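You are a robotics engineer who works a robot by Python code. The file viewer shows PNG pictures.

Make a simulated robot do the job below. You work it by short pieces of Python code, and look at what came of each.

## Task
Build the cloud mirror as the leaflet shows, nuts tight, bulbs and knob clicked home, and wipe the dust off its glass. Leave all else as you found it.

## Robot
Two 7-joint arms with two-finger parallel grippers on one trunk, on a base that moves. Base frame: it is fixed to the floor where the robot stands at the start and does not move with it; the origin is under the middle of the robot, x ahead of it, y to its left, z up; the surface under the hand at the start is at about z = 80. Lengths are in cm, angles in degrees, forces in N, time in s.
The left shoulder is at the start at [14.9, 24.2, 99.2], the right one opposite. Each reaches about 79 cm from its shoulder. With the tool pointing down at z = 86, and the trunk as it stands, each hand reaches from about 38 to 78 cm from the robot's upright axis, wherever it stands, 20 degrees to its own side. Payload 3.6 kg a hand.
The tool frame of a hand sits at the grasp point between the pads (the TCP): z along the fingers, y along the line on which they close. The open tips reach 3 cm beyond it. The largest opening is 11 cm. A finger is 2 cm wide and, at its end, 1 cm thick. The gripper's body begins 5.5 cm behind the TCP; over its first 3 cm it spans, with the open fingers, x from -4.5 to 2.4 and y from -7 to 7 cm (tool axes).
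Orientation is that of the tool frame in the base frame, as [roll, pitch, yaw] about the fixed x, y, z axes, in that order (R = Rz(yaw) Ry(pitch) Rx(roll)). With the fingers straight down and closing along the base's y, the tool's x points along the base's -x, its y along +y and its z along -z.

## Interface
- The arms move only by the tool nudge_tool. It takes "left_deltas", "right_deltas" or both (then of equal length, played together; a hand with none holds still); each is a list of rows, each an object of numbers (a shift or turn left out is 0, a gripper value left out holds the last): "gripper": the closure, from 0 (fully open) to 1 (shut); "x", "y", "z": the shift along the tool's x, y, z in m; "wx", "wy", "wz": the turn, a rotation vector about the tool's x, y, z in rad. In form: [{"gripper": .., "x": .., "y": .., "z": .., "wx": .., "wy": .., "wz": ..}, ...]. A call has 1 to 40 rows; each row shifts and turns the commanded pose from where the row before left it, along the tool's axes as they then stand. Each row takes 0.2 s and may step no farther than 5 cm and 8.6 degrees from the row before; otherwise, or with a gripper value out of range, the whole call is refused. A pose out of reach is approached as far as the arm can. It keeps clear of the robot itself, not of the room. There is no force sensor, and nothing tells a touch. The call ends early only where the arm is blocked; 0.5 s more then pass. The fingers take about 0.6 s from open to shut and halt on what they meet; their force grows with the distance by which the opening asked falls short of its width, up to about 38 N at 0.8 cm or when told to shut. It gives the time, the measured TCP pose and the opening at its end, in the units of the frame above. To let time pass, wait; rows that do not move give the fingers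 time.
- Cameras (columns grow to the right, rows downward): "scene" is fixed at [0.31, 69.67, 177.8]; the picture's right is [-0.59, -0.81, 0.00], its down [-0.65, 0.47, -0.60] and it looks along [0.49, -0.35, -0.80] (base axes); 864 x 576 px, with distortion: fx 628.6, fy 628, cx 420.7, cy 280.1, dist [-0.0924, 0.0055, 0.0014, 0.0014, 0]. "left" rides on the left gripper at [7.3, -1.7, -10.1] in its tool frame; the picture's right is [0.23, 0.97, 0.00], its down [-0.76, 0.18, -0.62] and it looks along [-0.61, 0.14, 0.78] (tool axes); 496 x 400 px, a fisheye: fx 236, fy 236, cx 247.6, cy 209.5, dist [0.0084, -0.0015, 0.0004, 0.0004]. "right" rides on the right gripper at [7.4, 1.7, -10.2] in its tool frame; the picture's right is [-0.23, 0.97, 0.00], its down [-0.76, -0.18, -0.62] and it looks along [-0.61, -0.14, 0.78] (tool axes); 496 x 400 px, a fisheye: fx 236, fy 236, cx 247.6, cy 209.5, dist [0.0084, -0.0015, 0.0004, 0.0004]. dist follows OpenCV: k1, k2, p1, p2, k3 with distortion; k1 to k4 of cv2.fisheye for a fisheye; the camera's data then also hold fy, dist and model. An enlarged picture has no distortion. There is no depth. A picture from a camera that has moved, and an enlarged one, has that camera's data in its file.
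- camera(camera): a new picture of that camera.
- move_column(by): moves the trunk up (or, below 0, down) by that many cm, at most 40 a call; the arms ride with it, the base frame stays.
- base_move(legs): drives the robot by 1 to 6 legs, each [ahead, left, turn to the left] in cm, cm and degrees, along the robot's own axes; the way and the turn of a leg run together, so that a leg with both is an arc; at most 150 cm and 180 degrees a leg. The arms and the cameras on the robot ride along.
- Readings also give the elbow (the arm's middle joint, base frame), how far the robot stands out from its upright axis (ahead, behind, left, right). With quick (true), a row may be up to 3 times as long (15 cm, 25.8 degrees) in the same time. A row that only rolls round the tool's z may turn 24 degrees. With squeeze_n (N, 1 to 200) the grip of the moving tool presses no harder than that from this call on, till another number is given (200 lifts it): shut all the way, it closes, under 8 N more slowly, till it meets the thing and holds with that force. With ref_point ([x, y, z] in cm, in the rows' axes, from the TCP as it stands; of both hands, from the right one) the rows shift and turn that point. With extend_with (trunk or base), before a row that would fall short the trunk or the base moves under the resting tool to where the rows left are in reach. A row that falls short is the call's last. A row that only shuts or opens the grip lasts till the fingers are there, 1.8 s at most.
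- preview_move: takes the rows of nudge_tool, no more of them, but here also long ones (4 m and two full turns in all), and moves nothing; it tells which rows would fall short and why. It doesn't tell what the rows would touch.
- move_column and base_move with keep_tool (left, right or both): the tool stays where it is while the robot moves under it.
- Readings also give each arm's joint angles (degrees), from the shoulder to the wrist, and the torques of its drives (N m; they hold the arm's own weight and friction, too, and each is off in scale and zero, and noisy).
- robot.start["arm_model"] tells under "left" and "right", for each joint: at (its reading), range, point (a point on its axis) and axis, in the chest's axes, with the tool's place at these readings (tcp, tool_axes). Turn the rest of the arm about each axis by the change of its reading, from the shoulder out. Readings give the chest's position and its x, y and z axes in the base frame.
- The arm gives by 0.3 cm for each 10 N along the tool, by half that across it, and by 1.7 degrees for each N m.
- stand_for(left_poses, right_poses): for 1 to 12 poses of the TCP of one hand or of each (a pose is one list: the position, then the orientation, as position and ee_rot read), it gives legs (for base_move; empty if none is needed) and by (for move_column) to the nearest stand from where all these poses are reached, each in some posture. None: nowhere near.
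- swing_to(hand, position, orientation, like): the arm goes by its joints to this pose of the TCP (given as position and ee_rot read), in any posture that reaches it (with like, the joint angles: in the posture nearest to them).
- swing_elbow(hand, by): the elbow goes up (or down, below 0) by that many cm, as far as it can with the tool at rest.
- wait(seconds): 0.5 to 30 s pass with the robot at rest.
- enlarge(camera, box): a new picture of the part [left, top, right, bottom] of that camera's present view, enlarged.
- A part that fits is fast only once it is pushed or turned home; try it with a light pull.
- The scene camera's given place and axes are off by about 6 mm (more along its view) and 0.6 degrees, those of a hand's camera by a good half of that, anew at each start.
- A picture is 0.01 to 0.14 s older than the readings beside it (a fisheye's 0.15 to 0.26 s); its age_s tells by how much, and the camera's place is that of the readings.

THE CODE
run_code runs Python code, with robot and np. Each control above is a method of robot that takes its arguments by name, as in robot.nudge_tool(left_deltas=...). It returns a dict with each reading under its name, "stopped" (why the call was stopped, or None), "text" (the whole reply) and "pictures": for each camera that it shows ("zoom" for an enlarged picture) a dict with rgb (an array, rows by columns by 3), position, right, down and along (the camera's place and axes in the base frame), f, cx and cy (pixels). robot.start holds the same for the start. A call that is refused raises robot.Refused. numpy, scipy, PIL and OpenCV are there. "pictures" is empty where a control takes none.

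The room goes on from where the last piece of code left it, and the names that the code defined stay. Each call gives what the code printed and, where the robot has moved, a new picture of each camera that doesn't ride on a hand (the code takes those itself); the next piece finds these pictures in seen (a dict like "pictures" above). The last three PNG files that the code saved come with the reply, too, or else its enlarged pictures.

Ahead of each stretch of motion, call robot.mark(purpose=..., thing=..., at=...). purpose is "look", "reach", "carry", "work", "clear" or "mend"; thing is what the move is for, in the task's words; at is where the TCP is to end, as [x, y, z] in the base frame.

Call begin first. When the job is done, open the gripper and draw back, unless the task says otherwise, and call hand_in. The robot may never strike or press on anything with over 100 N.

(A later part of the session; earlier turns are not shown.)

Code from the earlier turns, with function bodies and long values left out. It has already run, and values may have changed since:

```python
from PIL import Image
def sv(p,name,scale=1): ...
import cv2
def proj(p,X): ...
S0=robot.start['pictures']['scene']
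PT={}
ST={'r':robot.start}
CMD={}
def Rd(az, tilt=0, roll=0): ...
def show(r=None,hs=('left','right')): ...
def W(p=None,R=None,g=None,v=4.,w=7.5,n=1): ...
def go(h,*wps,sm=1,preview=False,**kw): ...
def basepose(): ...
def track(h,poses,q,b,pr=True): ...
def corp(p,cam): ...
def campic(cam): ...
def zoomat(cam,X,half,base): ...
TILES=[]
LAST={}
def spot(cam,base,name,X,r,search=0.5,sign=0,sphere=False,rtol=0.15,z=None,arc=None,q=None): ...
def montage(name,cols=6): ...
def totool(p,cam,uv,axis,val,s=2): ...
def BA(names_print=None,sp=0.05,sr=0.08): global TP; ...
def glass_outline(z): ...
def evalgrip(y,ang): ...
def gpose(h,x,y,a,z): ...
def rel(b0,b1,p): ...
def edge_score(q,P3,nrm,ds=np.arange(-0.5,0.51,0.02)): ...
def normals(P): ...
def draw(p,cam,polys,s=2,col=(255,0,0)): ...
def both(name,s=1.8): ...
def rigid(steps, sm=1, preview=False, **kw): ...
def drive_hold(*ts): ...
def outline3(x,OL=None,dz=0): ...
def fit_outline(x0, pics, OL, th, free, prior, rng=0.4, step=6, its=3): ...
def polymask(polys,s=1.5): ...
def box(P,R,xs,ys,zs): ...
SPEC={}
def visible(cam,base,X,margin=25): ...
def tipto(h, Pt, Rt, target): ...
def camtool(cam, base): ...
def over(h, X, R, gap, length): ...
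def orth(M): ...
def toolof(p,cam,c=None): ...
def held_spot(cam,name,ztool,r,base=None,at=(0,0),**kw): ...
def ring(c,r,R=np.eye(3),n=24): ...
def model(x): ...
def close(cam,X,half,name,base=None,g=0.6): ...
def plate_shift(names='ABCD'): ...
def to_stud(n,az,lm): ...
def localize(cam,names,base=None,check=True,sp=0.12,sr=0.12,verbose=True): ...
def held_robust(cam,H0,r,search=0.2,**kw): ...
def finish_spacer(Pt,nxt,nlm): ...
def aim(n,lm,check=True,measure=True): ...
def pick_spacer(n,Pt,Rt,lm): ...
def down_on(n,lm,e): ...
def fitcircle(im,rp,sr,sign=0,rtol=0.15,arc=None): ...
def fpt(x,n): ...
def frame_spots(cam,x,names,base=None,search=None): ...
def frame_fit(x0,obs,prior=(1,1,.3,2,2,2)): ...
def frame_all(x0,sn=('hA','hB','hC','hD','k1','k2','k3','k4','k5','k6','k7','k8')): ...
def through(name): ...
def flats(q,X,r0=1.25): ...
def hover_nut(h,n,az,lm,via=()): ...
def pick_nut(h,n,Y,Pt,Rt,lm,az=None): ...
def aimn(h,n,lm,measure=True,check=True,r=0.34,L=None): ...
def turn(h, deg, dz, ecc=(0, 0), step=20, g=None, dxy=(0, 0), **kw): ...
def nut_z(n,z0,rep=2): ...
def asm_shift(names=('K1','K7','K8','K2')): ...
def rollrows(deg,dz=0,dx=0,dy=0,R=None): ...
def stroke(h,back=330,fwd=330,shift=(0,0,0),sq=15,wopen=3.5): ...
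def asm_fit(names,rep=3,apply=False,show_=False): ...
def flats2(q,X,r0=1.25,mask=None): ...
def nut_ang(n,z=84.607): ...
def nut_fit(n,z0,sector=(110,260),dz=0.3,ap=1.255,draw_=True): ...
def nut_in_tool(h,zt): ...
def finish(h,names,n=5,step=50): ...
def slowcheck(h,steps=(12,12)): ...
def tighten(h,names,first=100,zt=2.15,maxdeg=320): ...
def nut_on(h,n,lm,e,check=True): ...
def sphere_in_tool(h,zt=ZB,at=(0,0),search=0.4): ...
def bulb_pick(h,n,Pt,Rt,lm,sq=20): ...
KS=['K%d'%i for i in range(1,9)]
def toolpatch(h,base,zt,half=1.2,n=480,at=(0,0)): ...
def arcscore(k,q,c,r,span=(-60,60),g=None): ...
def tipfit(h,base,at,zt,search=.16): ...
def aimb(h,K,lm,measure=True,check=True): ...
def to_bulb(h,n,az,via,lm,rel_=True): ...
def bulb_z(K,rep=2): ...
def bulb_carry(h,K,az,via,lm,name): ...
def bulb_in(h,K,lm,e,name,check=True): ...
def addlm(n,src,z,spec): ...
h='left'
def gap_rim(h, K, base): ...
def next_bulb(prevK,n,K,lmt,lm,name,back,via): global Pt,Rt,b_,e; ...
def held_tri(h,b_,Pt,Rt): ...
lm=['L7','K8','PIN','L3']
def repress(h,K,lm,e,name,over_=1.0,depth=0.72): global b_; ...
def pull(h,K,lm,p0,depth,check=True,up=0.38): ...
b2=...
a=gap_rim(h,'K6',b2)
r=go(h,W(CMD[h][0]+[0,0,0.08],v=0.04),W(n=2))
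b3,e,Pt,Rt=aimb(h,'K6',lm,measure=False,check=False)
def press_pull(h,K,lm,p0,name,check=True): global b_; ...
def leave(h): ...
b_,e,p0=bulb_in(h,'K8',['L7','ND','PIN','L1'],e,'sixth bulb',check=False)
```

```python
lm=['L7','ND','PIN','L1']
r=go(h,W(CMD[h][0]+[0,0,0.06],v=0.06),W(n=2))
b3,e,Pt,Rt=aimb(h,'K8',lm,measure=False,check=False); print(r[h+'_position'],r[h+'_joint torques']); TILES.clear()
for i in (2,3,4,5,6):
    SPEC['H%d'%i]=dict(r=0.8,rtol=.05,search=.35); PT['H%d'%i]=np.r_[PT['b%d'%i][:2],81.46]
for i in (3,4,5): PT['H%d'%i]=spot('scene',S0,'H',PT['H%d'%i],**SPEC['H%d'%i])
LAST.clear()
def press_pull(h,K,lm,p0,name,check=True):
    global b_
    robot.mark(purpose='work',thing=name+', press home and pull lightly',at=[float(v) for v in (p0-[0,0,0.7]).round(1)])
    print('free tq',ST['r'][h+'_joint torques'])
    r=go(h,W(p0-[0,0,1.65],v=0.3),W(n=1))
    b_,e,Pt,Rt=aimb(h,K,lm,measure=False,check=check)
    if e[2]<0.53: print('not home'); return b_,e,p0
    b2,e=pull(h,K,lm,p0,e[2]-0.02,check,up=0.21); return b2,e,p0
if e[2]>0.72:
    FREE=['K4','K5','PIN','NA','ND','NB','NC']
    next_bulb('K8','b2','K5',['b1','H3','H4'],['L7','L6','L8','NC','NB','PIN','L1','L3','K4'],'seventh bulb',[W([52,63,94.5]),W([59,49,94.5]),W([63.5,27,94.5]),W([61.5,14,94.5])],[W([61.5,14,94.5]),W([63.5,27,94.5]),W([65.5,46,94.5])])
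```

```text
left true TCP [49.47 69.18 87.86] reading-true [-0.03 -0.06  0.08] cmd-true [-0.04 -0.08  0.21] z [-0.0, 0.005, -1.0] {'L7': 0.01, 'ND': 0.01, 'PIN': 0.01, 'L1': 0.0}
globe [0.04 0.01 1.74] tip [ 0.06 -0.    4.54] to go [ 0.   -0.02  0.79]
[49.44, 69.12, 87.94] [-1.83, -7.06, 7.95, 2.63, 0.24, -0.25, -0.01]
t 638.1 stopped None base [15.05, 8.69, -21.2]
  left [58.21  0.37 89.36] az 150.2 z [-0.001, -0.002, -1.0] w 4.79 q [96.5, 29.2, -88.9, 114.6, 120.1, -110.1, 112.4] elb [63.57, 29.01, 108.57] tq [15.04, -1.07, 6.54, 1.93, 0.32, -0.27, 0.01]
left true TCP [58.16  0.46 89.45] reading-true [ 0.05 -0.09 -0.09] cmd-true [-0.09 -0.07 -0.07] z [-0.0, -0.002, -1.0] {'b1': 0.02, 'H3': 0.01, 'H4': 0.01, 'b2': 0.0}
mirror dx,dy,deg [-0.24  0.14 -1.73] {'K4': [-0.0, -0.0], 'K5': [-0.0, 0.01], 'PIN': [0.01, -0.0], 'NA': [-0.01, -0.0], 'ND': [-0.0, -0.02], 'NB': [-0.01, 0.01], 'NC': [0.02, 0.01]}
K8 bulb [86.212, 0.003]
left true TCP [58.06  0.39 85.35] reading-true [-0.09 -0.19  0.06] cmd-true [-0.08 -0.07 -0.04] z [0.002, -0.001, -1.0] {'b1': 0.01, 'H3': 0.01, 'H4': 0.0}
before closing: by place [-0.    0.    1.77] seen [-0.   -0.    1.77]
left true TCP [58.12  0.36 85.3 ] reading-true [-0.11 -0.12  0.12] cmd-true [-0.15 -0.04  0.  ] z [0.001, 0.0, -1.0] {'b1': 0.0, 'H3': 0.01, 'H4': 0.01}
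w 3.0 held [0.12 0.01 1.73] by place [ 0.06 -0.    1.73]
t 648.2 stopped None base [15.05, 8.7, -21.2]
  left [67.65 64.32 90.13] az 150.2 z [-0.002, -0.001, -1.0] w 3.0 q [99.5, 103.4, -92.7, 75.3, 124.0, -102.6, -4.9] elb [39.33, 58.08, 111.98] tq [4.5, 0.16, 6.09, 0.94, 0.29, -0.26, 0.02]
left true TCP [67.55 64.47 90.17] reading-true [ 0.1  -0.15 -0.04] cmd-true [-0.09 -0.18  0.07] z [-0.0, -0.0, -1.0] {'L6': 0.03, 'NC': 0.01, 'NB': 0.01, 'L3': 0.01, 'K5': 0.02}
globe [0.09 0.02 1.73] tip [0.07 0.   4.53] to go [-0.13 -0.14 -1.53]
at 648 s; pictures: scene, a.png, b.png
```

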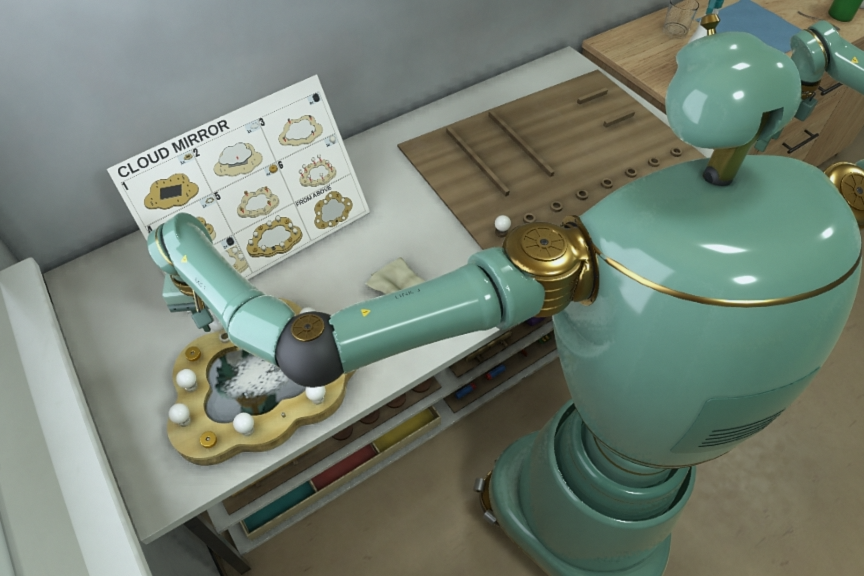

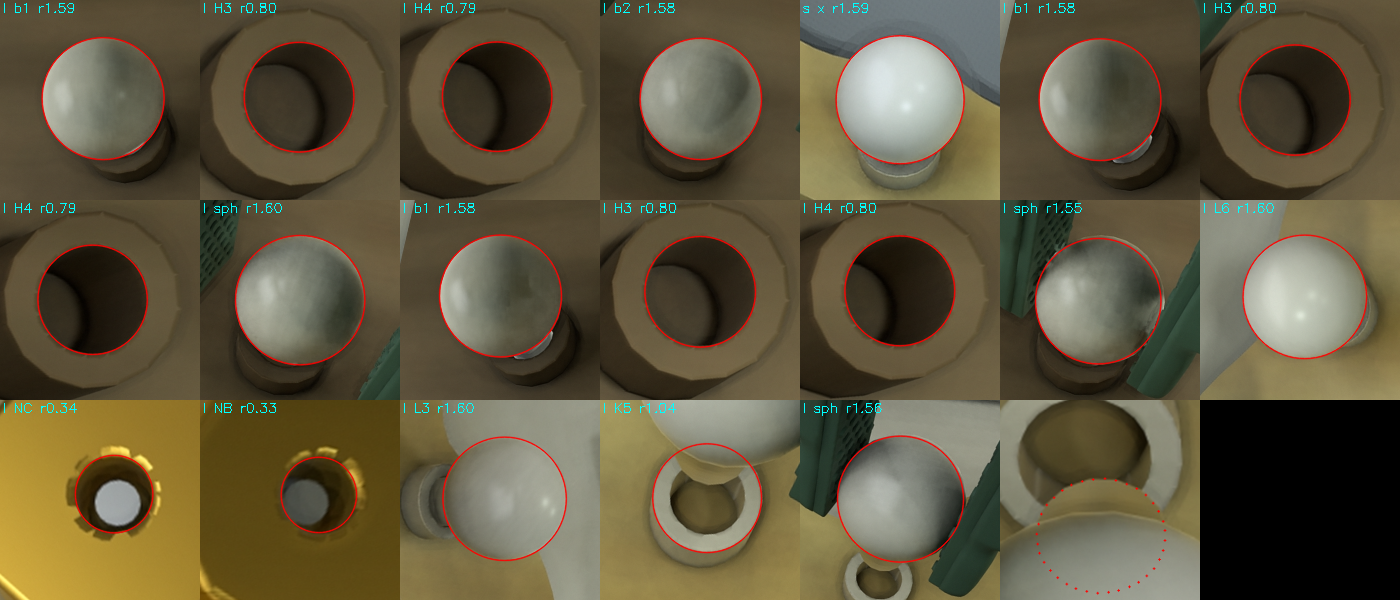

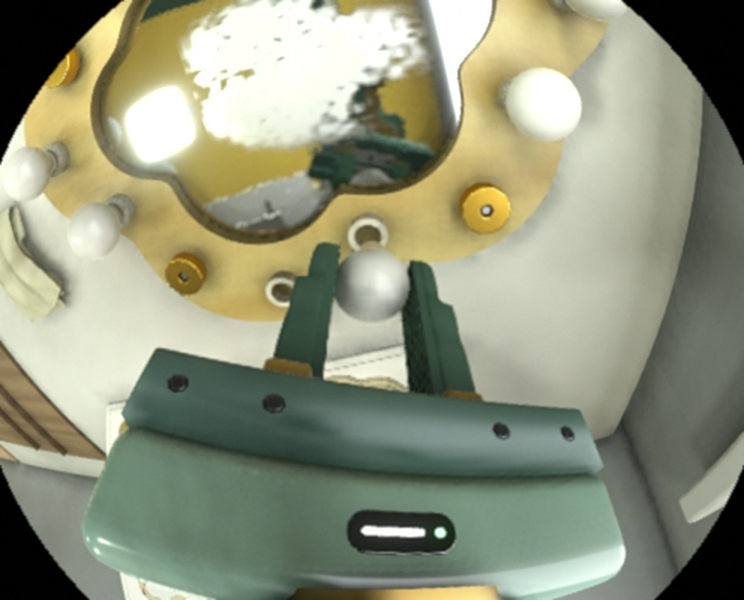

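```python
TILES.clear()
b_,e,p0=bulb_in(h,'K5',['L6','NC','NB','L3'],e,'seventh bulb',check=False); TILES.clear()
```

```text
left true TCP [67.48 64.3  89.06] reading-true [-0.04 -0.02 -0.1 ] cmd-true [-0.14 -0.14 -0.02] z [0.002, 0.001, -1.0] {'L6': 0.02, 'NC': 0.01, 'NB': 0.01, 'L3': 0.02}
globe [0.1  0.   1.73] tip [0.07 0.   4.53] to go [-0.06  0.02 -0.42]
left true TCP [67.39 64.36 88.26] reading-true [ 0.   -0.15  0.02] cmd-true [-0.1  -0.18  0.01] z [-0.001, 0.0, -1.0] {'L6': 0.03, 'NC': 0.01, 'NB': 0.01, 'L3': 0.01}
globe [0.11 0.   1.73] tip [0.07 0.   4.53] to go [ 0.04 -0.04  0.38]
free tq [4.66, -0.21, 6.01, 1.03, 0.39, -0.28, 0.0]
left true TCP [67.38 64.34 87.96] reading-true [ 0.08  0.06 -0.17] cmd-true [-0.09 -0.15 -0.96] z [0.007, 0.003, -1.0] {'L6': 0.02, 'NC': 0.02, 'NB': 0.02, 'L3': 0.01}
globe [0.09 0.01 1.73] tip [0.07 0.   4.53] to go [ 0.01 -0.03  0.68]
left true TCP [67.43 64.34 88.19] reading-true [ 0.07  0.03 -0.12] cmd-true [-0.14 -0.16  0.02] z [0.001, -0.001, -1.0] {'L6': 0.02, 'NC': 0.02, 'NB': 0.01, 'L3': 0.0}
globe [0.05 0.02 1.73] tip [0.07 0.   4.53] to go [-0.01 -0.01  0.45]
PULL: depth 0.45 was 0.66 reading rose 0.28 tq [5.0, -0.64, 6.23, 0.77, 0.33, -0.34, 0.09] pressing [0.62, -2.49, -0.72, 2.03, 1.02, -0.02, -0.06]
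at 655 s; pictures: scene, b.png
```

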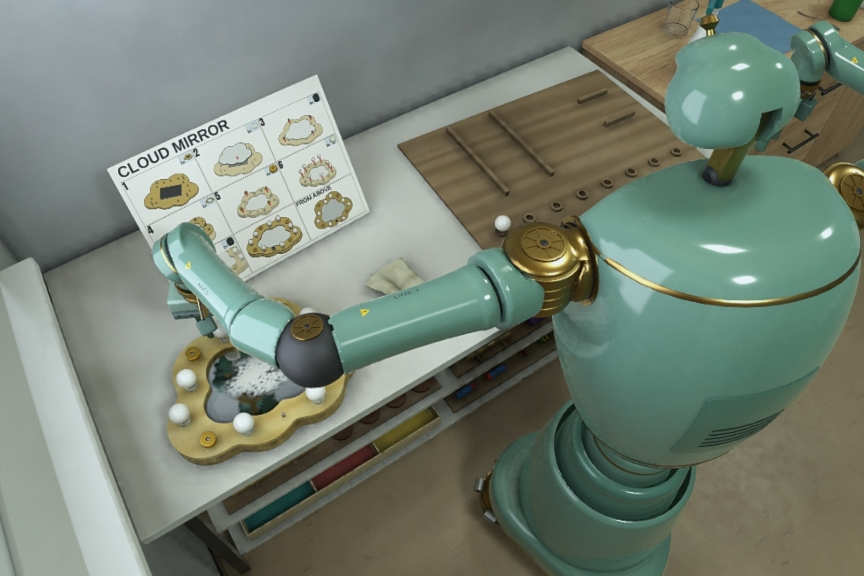

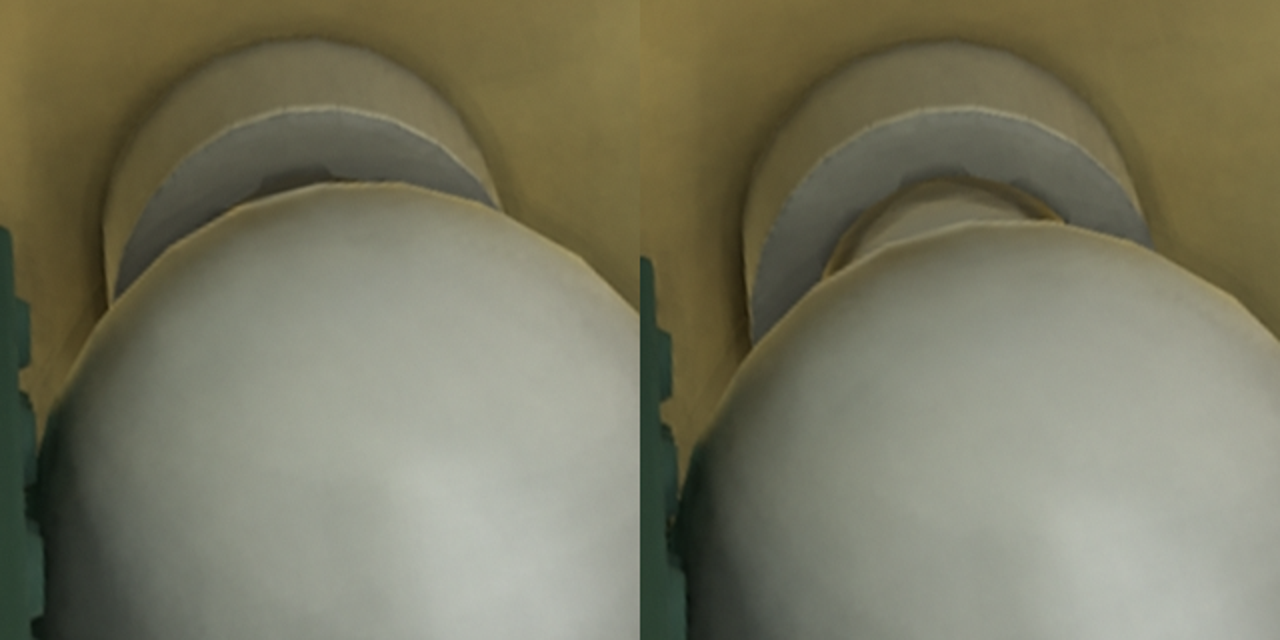

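```python
def again(h,K,lm,p0,name,up=0.13):
    global b_
    robot.mark(purpose='mend',thing=name+', press home again',at=[float(v) for v in (p0-[0,0,0.7]).round(1)])
    r=go(h,W(p0+[0,0,1.3],v=0.7),W(p0+[0,0,0.3],v=0.5))
    b_,e,Pt,Rt=aimb(h,K,lm,measure=False,check=False)
    if np.hypot(*e[:2])>0.13: print('aim again'); return b_,e,p0
    p0=CMD[h][0]+e*[.8,.8,1]
    r=go(h,W(p0-[0,0,0.35],v=0.25)); b_,e,Pt,Rt=aimb(h,K,lm,measure=False,check=False); print('free',r[h+'_joint torques'])
    if e[2]<0.2: print('not entered'); return b_,e,p0
    p0=CMD[h][0]+[0,0,e[2]]
    r=go(h,W(p0-[0,0,1.7],v=0.3),W(n=2))
    b_,e,Pt,Rt=aimb(h,K,lm,measure=False,check=False)
    b2,e=pull(h,K,lm,p0,e[2]-0.0,False,up=up); return b2,e,p0
lm=['L6','NC','NB','L3']
b_,e,p0=again(h,'K5',lm,p0,'seventh bulb',up=0.15); TILES.clear()
```

```text
left true TCP [67.41 64.28 88.91] reading-true [-0.01  0.02  0.14] cmd-true [-0.12 -0.1   0.04] z [0.001, -0.001, -1.0] {'L6': 0.02, 'NC': 0.01, 'NB': 0.01, 'L3': 0.01}
globe [0.03 0.01 1.73] tip [0.07 0.   4.53] to go [ 0.    0.04 -0.27]
left true TCP [67.45 64.35 88.38] reading-true [-0.06 -0.04 -0.07] cmd-true [-0.16 -0.13 -0.05] z [-0.001, -0.002, -1.0] {'L6': 0.03, 'NC': 0.02, 'NB': 0.01, 'L3': 0.01}
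globe [0.03 0.01 1.73] tip [0.07 0.   4.53] to go [-0.02 -0.01  0.26]
free [4.69, 0.4, 6.28, 0.81, 0.31, -0.29, -0.04]
left true TCP [67.39 64.33 87.81] reading-true [ 0.03 -0.06  0.05] cmd-true [-0.09 -0.11 -0.92] z [0.008, 0.003, -1.0] {'L6': 0.02, 'NC': 0.02, 'NB': 0.02, 'L3': 0.02}
globe [-0.    0.03  1.73] tip [0.07 0.   4.53] to go [ 0.   -0.02  0.82]
left true TCP [67.4  64.33 87.81] reading-true [ 0.04 -0.05  0.05] cmd-true [-0.1  -0.12  0.11] z [0.003, 0.004, -1.0] {'L6': 0.02, 'NC': 0.01, 'NB': 0.01, 'L3': 0.02}
globe [-0.01  0.02  1.73] tip [0.07 0.   4.53] to go [ 0.01 -0.02  0.83]
PULL: depth 0.83 was 0.82 reading rose 0.0 tq [5.43, -0.52, 7.25, 0.41, 0.29, -0.14, 0.02] pressing [0.65, -0.78, -0.67, 1.77, 0.73, -0.26, -0.03]
at 662 s; pictures: scene, b.png
```

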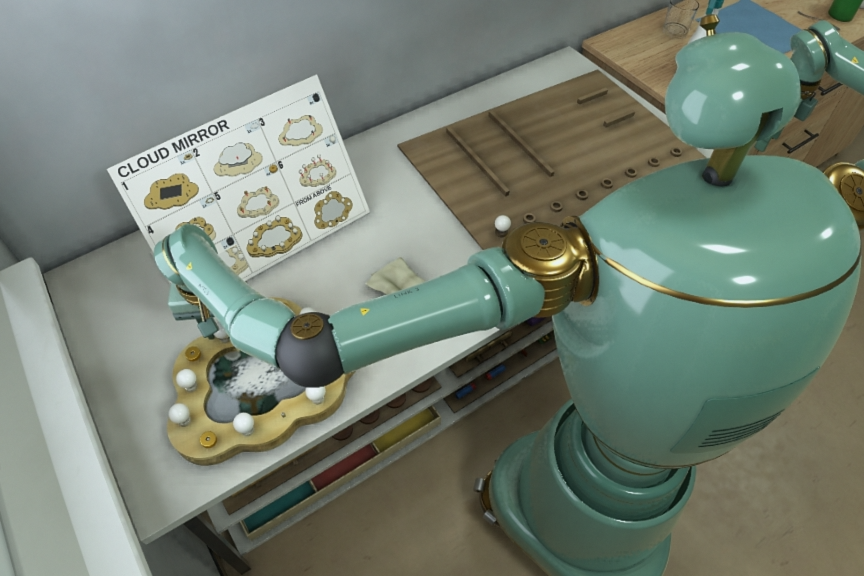

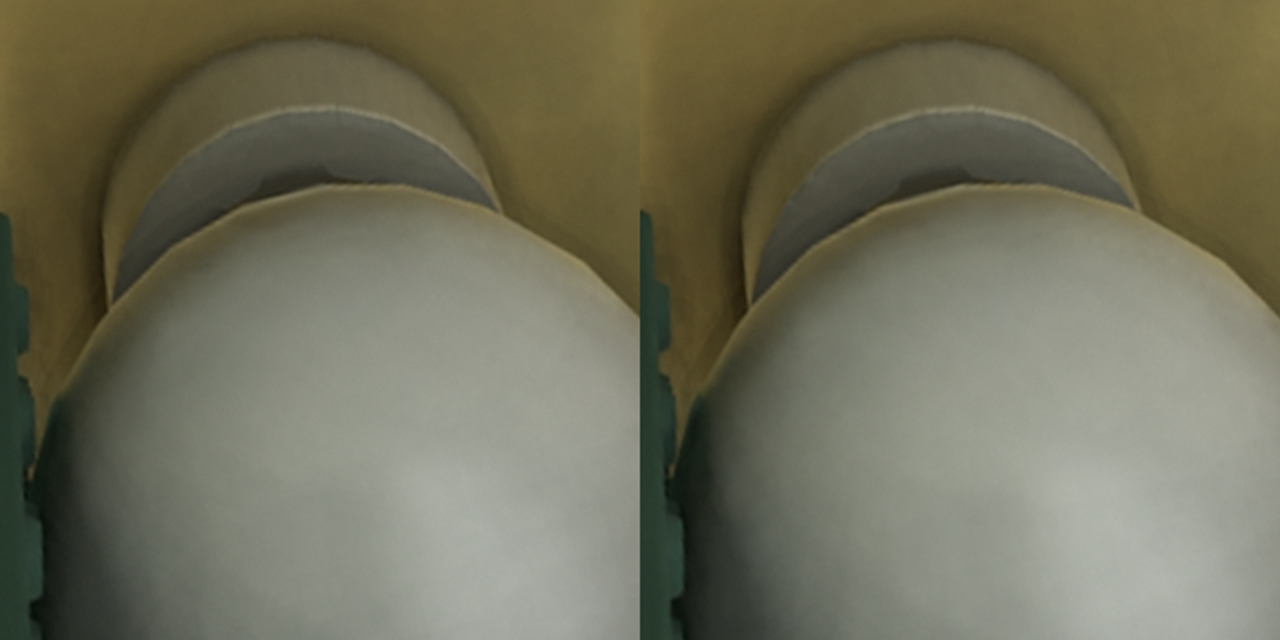

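```python
PT['H2']=spot('scene',S0,'H',PT['H2'],**SPEC['H2']); LAST.clear(); print(PT['H2'],PT['b2'])
FREE=['K4','PIN','NA','ND','NB','NC']
next_bulb('K5','b1','K4',['H2','H3','H4'],['L5','L6','L8','NC','NB','PIN','L1','L3','L2'],'eighth bulb',[W([67,57,94.5]),W([65.5,44,94.5]),W([63.5,27,94.5]),W([62,18,94.5])],[W([62,18,94.5]),W([64,29,94.5]),W([67,44,94.5])])
```

```text
[58.09  0.39 81.46] [58.07  0.38 83.58]
t 667.8 stopped None base [15.05, 8.69, -21.2]
  left [58.95  7.54 89.44] az 150.2 z [-0.001, 0.002, -1.0] w 4.82 q [94.1, 42.6, -86.8, 123.9, 120.1, -111.7, 109.0] elb [62.37, 35.83, 108.26] tq [13.46, -0.39, 5.78, 1.88, 0.23, -0.2, 0.04]
left true TCP [58.99  7.4  89.45] reading-true [-0.04  0.14 -0.01] cmd-true [-0.16 -0.06 -0.09] z [0.002, 0.004, -1.0] {'H2': 0.02, 'H3': 0.0, 'H4': 0.0, 'b1': 0.01}
mirror dx,dy,deg [-0.23  0.14 -1.72] {'K4': [0.0, -0.0], 'PIN': [0.0, -0.0], 'NA': [-0.01, -0.0], 'ND': [-0.0, -0.02], 'NB': [-0.01, 0.01], 'NC': [0.02, 0.01]}
K5 bulb [86.256, 0.002]
left true TCP [58.88  7.38 85.43] reading-true [-0.14  0.03 -0.05] cmd-true [-0.22 -0.1  -0.15] z [0.003, 0.003, -1.0] {'H2': 0.02, 'H3': 0.0}
before closing: by place [ 0.03 -0.07  1.87] seen [ 0.09 -0.04  1.87]
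left true TCP [58.79  7.39 85.31] reading-true [-0.05 -0.03  0.07] cmd-true [-0.13 -0.11 -0.04] z [0.001, 0.004, -1.0] {'H2': 0.01, 'H3': 0.01}
w 2.99 held [ 0.   -0.01  1.75] by place [-0.06 -0.03  1.75]
t 676.7 stopped None base [15.05, 8.7, -21.2]
  left [69.45 58.7  90.3 ] az 149.9 z [-0.002, -0.001, -1.0] w 2.99 q [97.4, 101.3, -90.4, 83.9, 123.4, -102.4, 5.6] elb [40.87, 58.01, 111.64] tq [5.69, 0.9, 6.6, 1.1, 0.29, -0.3, 0.1]
left true TCP [69.45 58.73 90.25] reading-true [ 0.   -0.03  0.05] cmd-true [-0.11 -0.18  0.  ] z [0.002, 0.001, -1.0] {'L5': 0.02, 'NC': 0.01, 'NB': 0.01, 'L3': 0.01, 'K4': 0.01}
globe [-0.06  0.01  1.75] tip [-0.07 -0.02  4.55] to go [-0.17 -0.14 -1.6 ]
at 677 s; pictures: scene, a.png, b.png
```

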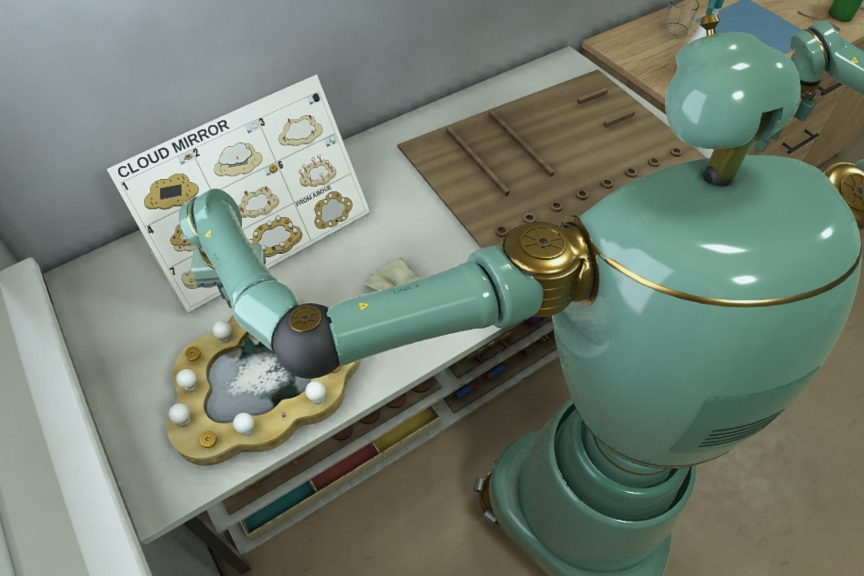

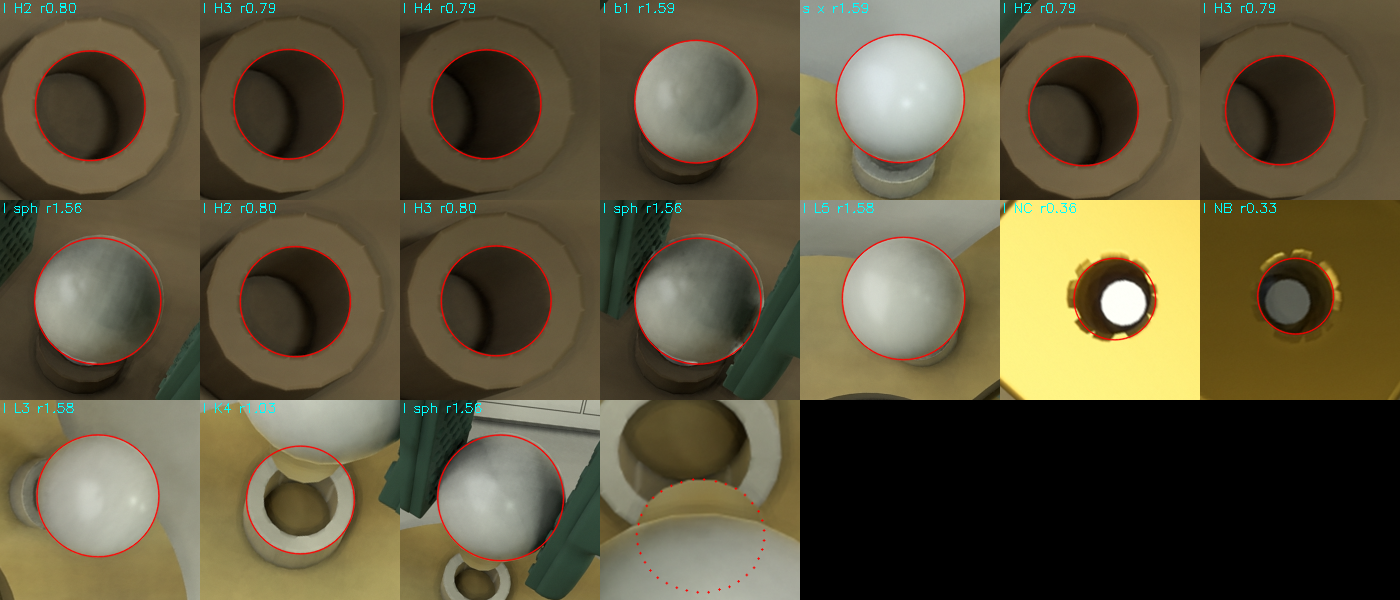

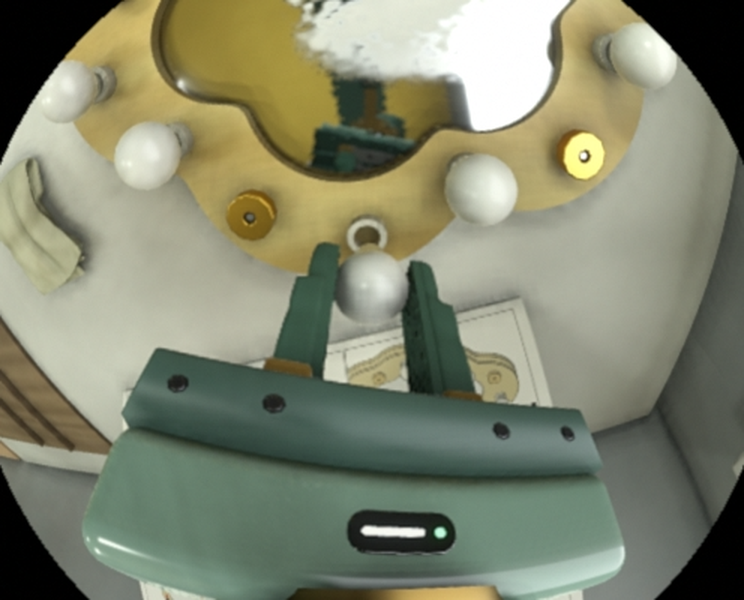

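```python
def press_pull(h,K,lm,p0,name,check=True):
    global b_
    robot.mark(purpose='work',thing=name+', press home and pull lightly',at=[float(v) for v in (p0-[0,0,0.7]).round(1)])
    print('free tq',ST['r'][h+'_joint torques'])
    r=go(h,W(p0-[0,0,1.65],v=0.3),W(n=1))
    b_,e,Pt,Rt=aimb(h,K,lm,measure=False,check=check)
    if e[2]<0.53: print('not home'); return b_,e,p0
    b2,e=pull(h,K,lm,p0,e[2],check,up=0.15); return b2,e,p0
TILES.clear(); lm=['L5','NC','NB','L3']
b_,e,p0=bulb_in(h,'K4',lm,e,'eighth bulb',check=False); TILES.clear()
```

```text
left true TCP [69.27 58.61 88.97] reading-true [-0.07 -0.15  0.  ] cmd-true [-0.09 -0.19  0.02] z [0.002, 0.001, -1.0] {'L5': 0.02, 'NC': 0.02, 'NB': 0.01, 'L3': 0.02}
globe [-0.06  0.02  1.75] tip [-0.07 -0.02  4.55] to go [ 0.   -0.03 -0.32]
left true TCP [69.3  58.56 88.32] reading-true [ 0.02 -0.12  0.01] cmd-true [-0.12 -0.16 -0.  ] z [0.001, 0.001, -1.0] {'L5': 0.01, 'NC': 0.02, 'NB': 0.01, 'L3': 0.01}
globe [-0.04  0.    1.75] tip [-0.07 -0.02  4.55] to go [-0.03  0.03  0.33]
free tq [5.83, 1.05, 6.39, 0.6, 0.31, -0.23, -0.01]
left true TCP [69.27 58.58 87.86] reading-true [ 0.04 -0.07  0.  ] cmd-true [-0.09 -0.18 -0.86] z [0.011, 0.003, -1.0] {'L5': 0.01, 'NC': 0.01, 'NB': 0.04, 'L3': 0.04}
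globe [-0.06  0.02  1.75] tip [-0.07 -0.02  4.55] to go [-0.04 -0.    0.79]
left true TCP [69.26 58.57 87.92] reading-true [-0.03 -0.01  0.07] cmd-true [-0.08 -0.17  0.09] z [0.006, 0.008, -1.0] {'L5': 0.01, 'NC': 0.02, 'NB': 0.01, 'L3': 0.01}
globe [-0.08  0.01  1.75] tip [-0.07 -0.02  4.55] to go [-0.01 -0.02  0.73]
PULL: depth 0.73 was 0.79 reading rose 0.13 tq [6.11, 0.3, 6.81, 0.16, 0.32, -0.17, -0.04] pressing [1.19, -0.1, -0.6, 2.3, 1.1, -0.43, -0.07]
at 683 s; pictures: scene, b.png
```

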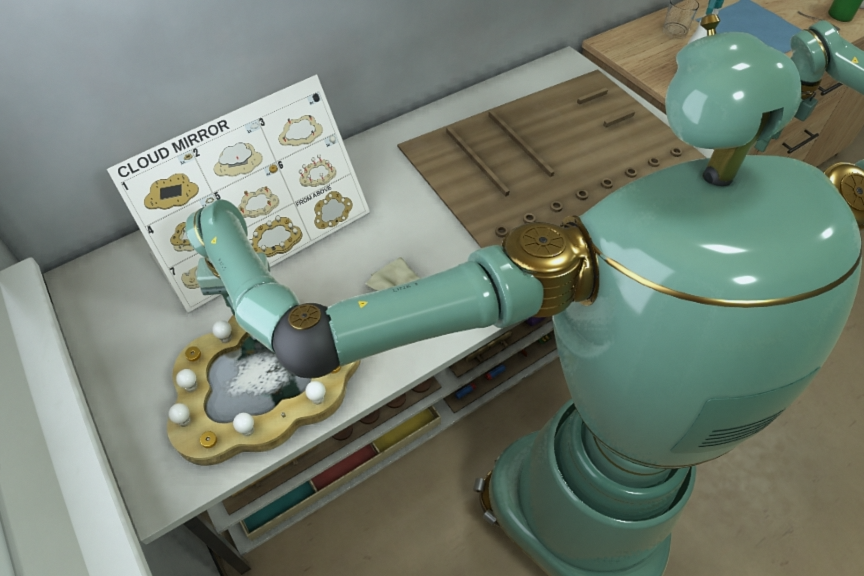

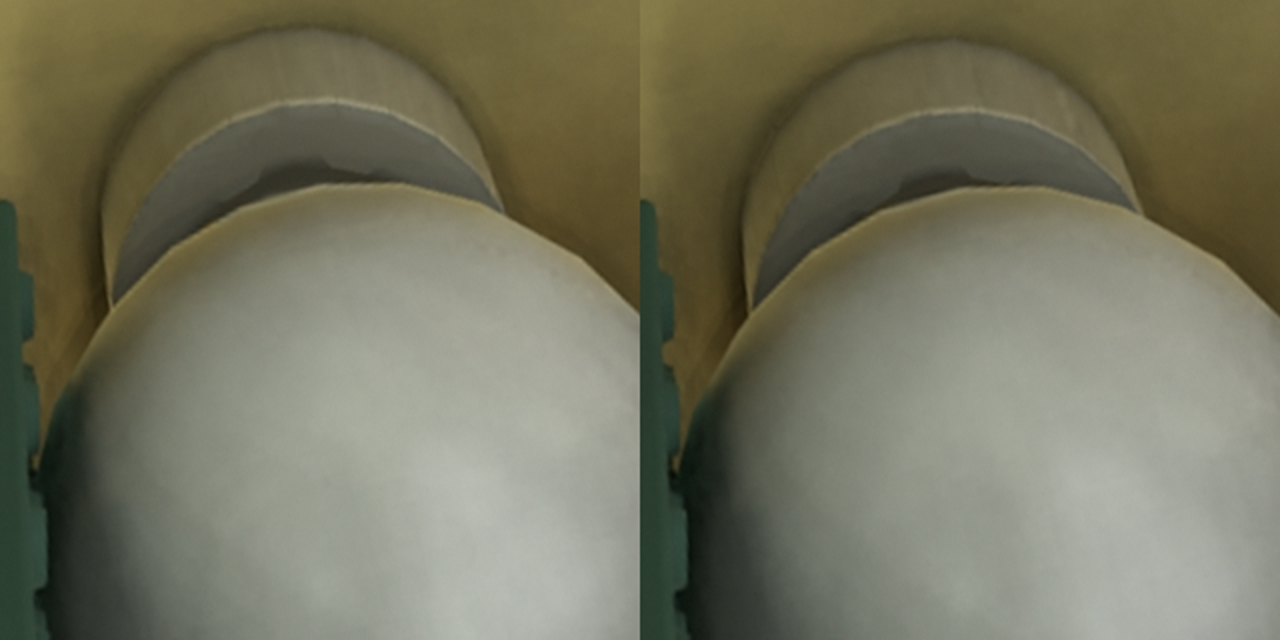

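```python
a=gap_rim(h,'K4',b_)
r=go(h,W(CMD[h][0]+[0,0,0.07],v=0.07),W(n=2))
b3,e,Pt,Rt=aimb(h,'K4',lm,measure=False,check=False); print(r[h+'_position'],r[h+'_joint torques']); TILES.clear()
Image.fromarray(np.hstack([a,gap_rim(h,'K4',b3)])).resize((1280,640)).save('b.png')
```

```text
left true TCP [69.26 58.57 87.92] reading-true [-0.03 -0.02  0.07] cmd-true [-0.08 -0.17  0.16] z [0.006, 0.008, -1.0] {'L5': 0.01, 'NC': 0.02, 'NB': 0.01, 'L3': 0.01}
globe [-0.08  0.01  1.75] tip [-0.07 -0.02  4.55] to go [-0.01 -0.01  0.73]
[69.23, 58.55, 87.99] [6.28, 0.4, 6.79, 1.11, 0.81, -0.22, 0.03]
at 684 s; pictures: scene, b.png
```

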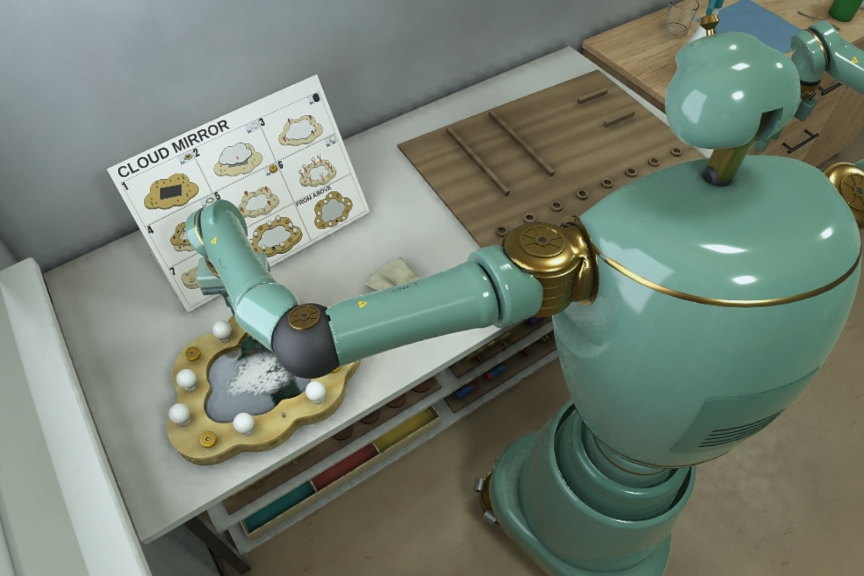

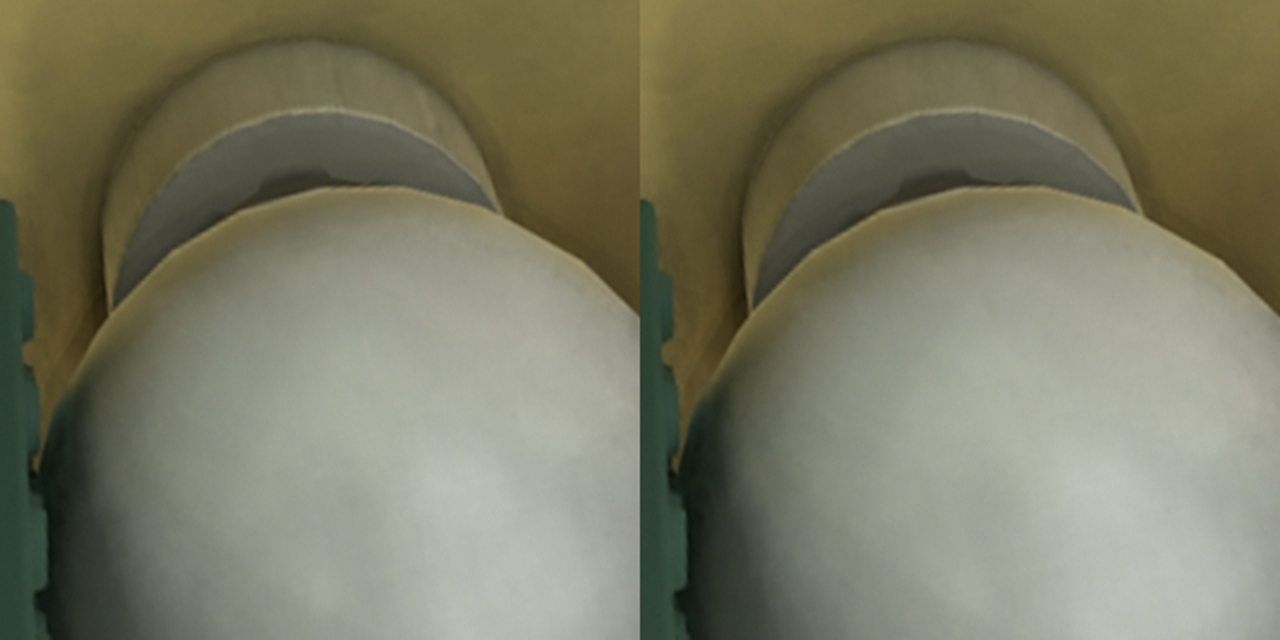

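```python
r=go(h,W(CMD[h][0]+[0,0,0.04],v=0.04),W(n=2))
b3,e,Pt,Rt=aimb(h,'K4',lm,measure=False,check=False); print(r[h+'_position'],r[h+'_joint torques']); TILES.clear()
Image.fromarray(np.hstack([a,gap_rim(h,'K4',b3)])).resize((1280,640)).save('b.png')
```

```text
left true TCP [69.27 58.57 87.92] reading-true [-0.04 -0.01  0.07] cmd-true [-0.09 -0.17  0.2 ] z [0.005, 0.007, -1.0] {'L5': 0.01, 'NC': 0.02, 'NB': 0.01, 'L3': 0.01}
globe [-0.08  0.01  1.75] tip [-0.07 -0.02  4.55] to go [-0.01 -0.02  0.73]
[69.23, 58.56, 87.99] [6.73, 0.66, 7.38, 0.84, 0.42, -0.04, -0.01]
at 685 s; pictures: scene, b.png
```

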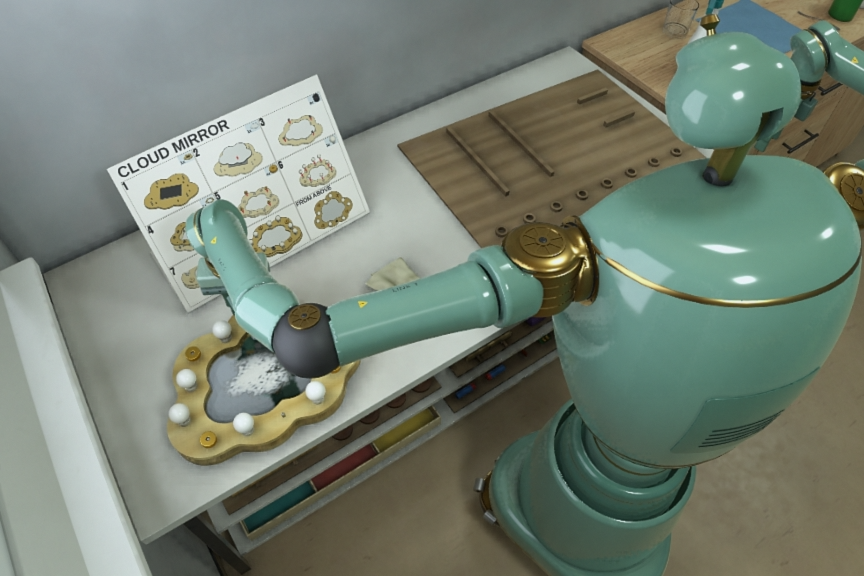

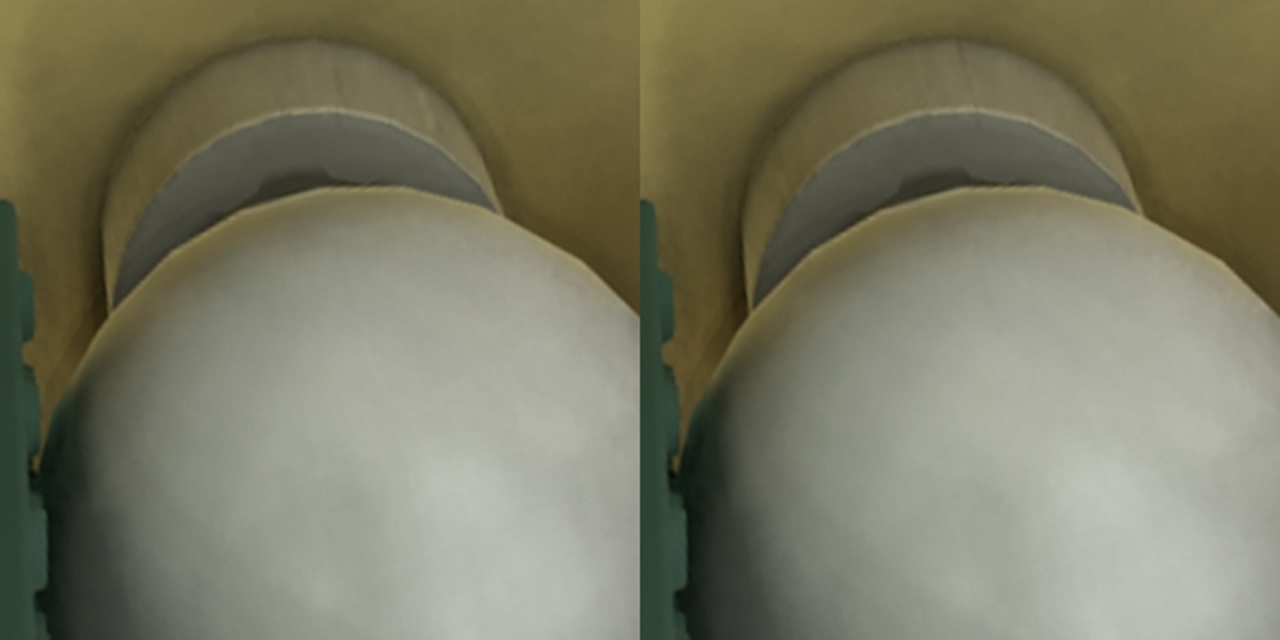

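```python
X=PT['kn']; print(X); P=CMD[h][0]
path=[([67,48,94.5],145),([64,28,94.5],138),([60.5,8,94.5],132),([53,-14,93],125),(X+[0,0.7,8.5],125),(X+[0,0,2],125)]
q=track(h,[(p,Rd(a)) for p,a in path],np.array(ST['r']['left_joint angles']),basepose())
robot.mark(purpose='reach',thing='knob',at=[float(v) for v in (X+[0,0,2]).round(1)])
r=go(h,*leave(h),W([68.5,53,94.5]),*[W(p,Rd(a),g=3.8 if i>0 else None) for i,(p,a) in enumerate(path[1:5])],W(X+[0,0,7],v=2),W(X+[0,0,5.2],v=1.5),squeeze_n=20); show(r,[h])
TILES.clear()
for i in (6,7,8):
    SPEC['H%d'%i]=dict(r=0.8,rtol=.05,search=.35); PT['H%d'%i]=spot('scene',S0,'H',np.r_[PT['b%d'%i][:2],81.46],**SPEC['H%d'%i]); print(PT['H%d'%i]-PT['b%d'%i])
TILES.clear(); LAST.clear()
lmk=['H2','H3','H4','H5','H6']
b_,Pt,Rt=localize(h,lmk); LAST.clear()
s=asm_fit(['PIN','NA','ND','NB','NC'],apply=True,rep=2)
print({k:bulb_z(k,1) for k in KS})
montage('a.png',7); sv(b_,'b.png',1.5); close(h,X,2,'c.png',b_,g=0.45)
```

```text
[ 50.29 -22.8   82.08]
left [67.  48.  94.5] az145 err 0.00 [  95.  103.  -80.  107.  129. -112.   27.] elb [ 40.  58. 113.] j5 [ 49.  57. 113.]
left [64.  28.  94.5] az138 err 0.00 [  99.   82.  -82.  128.  130. -115.   63.] elb [ 50.  53. 111.] j5 [ 56.  46. 112.]
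left [60.5  8.  94.5] az132 err 0.00 [ 104.   44.  -88.  122.  129. -112.   88.] elb [ 62.  37. 112.] j5 [ 64.  27. 113.]
left [ 53. -14.  93.] az125 err 0.00 [ 103.    1.  -90.   90.  126. -110.   91.] elb [ 61.  14. 112.] j5 [ 60.   4. 112.]
left [ 50.29 -22.1   90.58] az125 err 0.00 [  99.  -16.  -90.   69.  122. -109.   86.] elb [ 55.   6. 110.] j5 [ 56.  -3. 110.]
left [ 50.29 -22.8   84.08] az125 err 0.00 [  91.  -18.  -93.   63.  113. -103.   81.] elb [ 54.   6. 106.] j5 [ 55.  -4. 105.]
t 692.2 stopped None base [15.05, 8.69, -21.2]
  left [ 50.44 -22.72  87.3 ] az 125.0 z [-0.001, -0.001, -1.0] w 3.82 q [93.5, -17.1, -89.2, 66.1, 115.8, -108.9, 84.4] elb [54.68, 5.87, 106.86] tq [15.61, -2.25, 5.74, 2.2, 0.31, -0.24, 0.03]
[-0.03 -0.04 -2.13]
[-0.01  0.06 -2.13]
[ 0.04 -0.19 -2.13]
left true TCP [ 50.34 -22.78  87.45] reading-true [ 0.1   0.06 -0.15] cmd-true [-0.05 -0.02 -0.17] z [0.002, -0.001, -1.0] {'H3': 0.01, 'H4': 0.01, 'H5': 0.01, 'H6': 0.05}
mirror dx,dy,deg [-0.23  0.14 -1.72] {'PIN': [0.01, -0.0], 'NA': [-0.01, -0.0], 'ND': [-0.0, -0.02], 'NB': [-0.01, 0.01], 'NC': [0.02, 0.01]}
{'K1': [86.237, 0.0], 'K2': [86.251, 0.003], 'K3': [86.239, 0.007], 'K4': [86.232, 0.006], 'K5': [86.256, 0.004], 'K6': [86.295, 0.021], 'K7': [86.272, 0.005], 'K8': [86.209, 0.002]}
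at 692 s; pictures: scene, a.png, b.png, c.png
```

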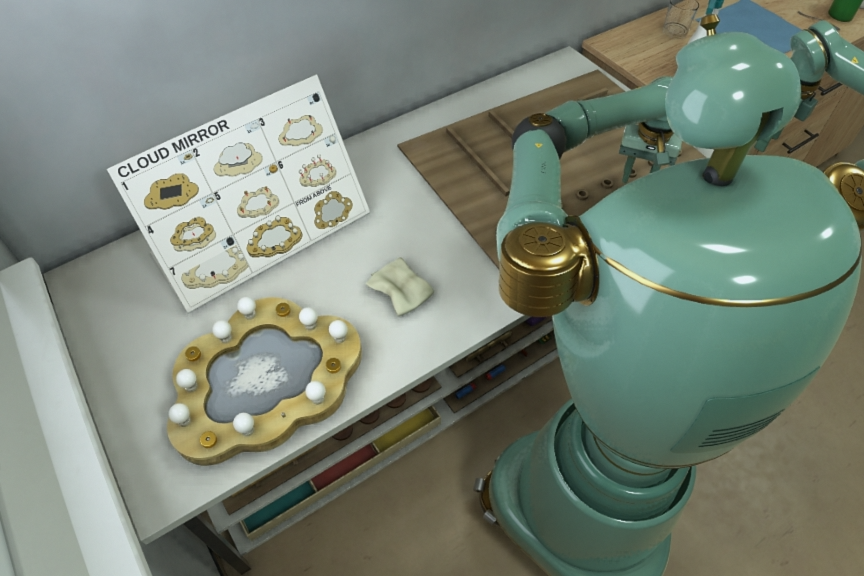

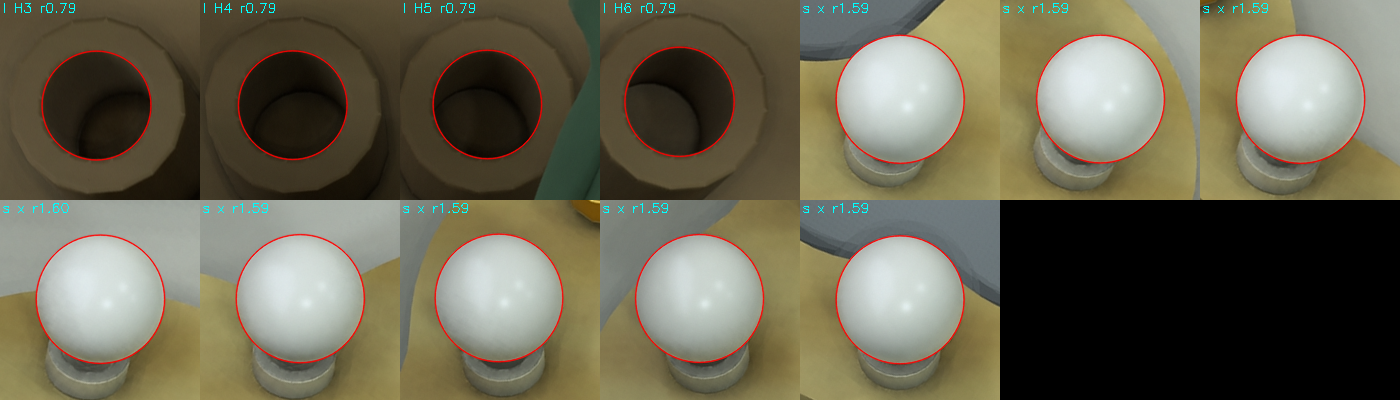

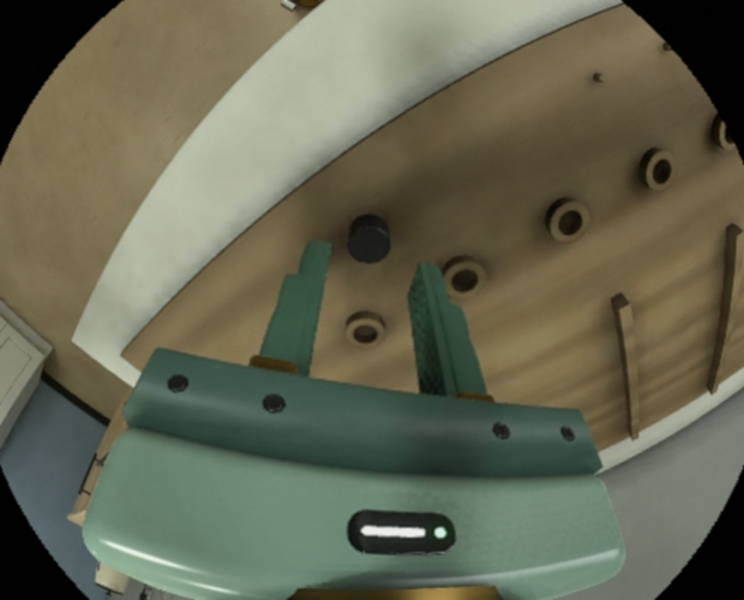

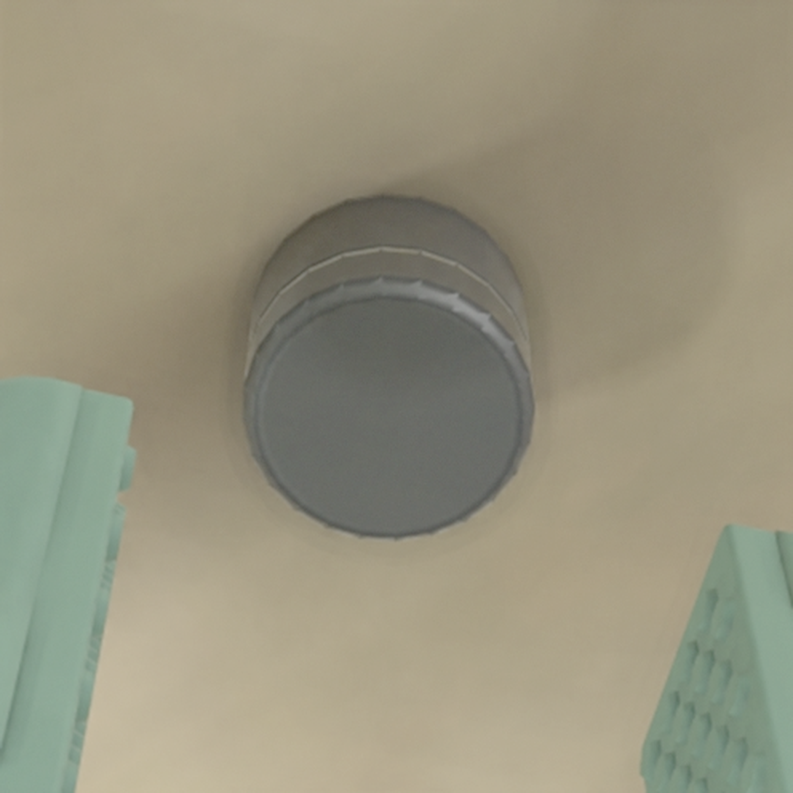

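```python
PT['H6']=np.r_[PT['b6'][:2],81.46]+[0,-0.02,0]
b_,Pt,Rt=localize(h,lmk); LAST.clear(); TILES.clear()
def knobfit(h,base,c0,hs=(1.44,),search=.14,rb=1.1,draw_=True):
    # c0: centre of the knob's lower rim; fits the near lower arc and the far upper arc
    q=corp(zoomat(h,c0+[0,0,.7],1.7,base),h); g=cv2.GaussianBlur((np.asarray(q['rgb']).astype('f4')/255)**.6*255,(0,0),1.2); best=[]
    for dx in np.arange(-search,search+.001,.01):
        for dy in np.arange(-search,search+.001,.01):
            c=c0+[dx,dy,0]; best.append((arcscore(h,q,c,rb,(-65,65),g),dx,dy))
    sc,dx,dy=max(best); c=c0+[dx,dy,0]
    tops=[(arcscore(h,q,c+[0,0,z],r_,(125,235),g),z,r_) for z in np.arange(1.2,1.6,.01) for r_ in (0.95,)]
    im=np.ascontiguousarray(np.clip((np.asarray(q['rgb'])/255.)**.5*255,0,255).astype('uint8')); a=np.radians(np.arange(0,360,10))
    for z,r_ in ((0,rb),(max(tops)[1],.95)):
        for u in proj(q,c+[0,0,z]+r_*np.c_[np.cos(a),np.sin(a),0*a]): cv2.circle(im,(int(round(u[0])),int(round(u[1]))),1,(255,0,0),-1)
    Image.fromarray(im).resize((900,900)).save('c.png'); return c,sc,max(tops)
c,sc,top=knobfit(h,b_,np.r_[X[:2],80.66]); print(c,sc,top)
```

```text
left true TCP [ 50.36 -22.78  87.44] reading-true [ 0.08  0.06 -0.14] cmd-true [-0.07 -0.02 -0.16] z [0.002, -0.001, -1.0] {'H3': 0.01, 'H4': 0.01, 'H5': 0.01, 'H6': 0.03}
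[ 50.25 -22.8   80.66] 5.4661713 (np.float32(3.9345665), np.float64(1.5900000000000003), 0.95)
at 692 s; pictures: c.png
```

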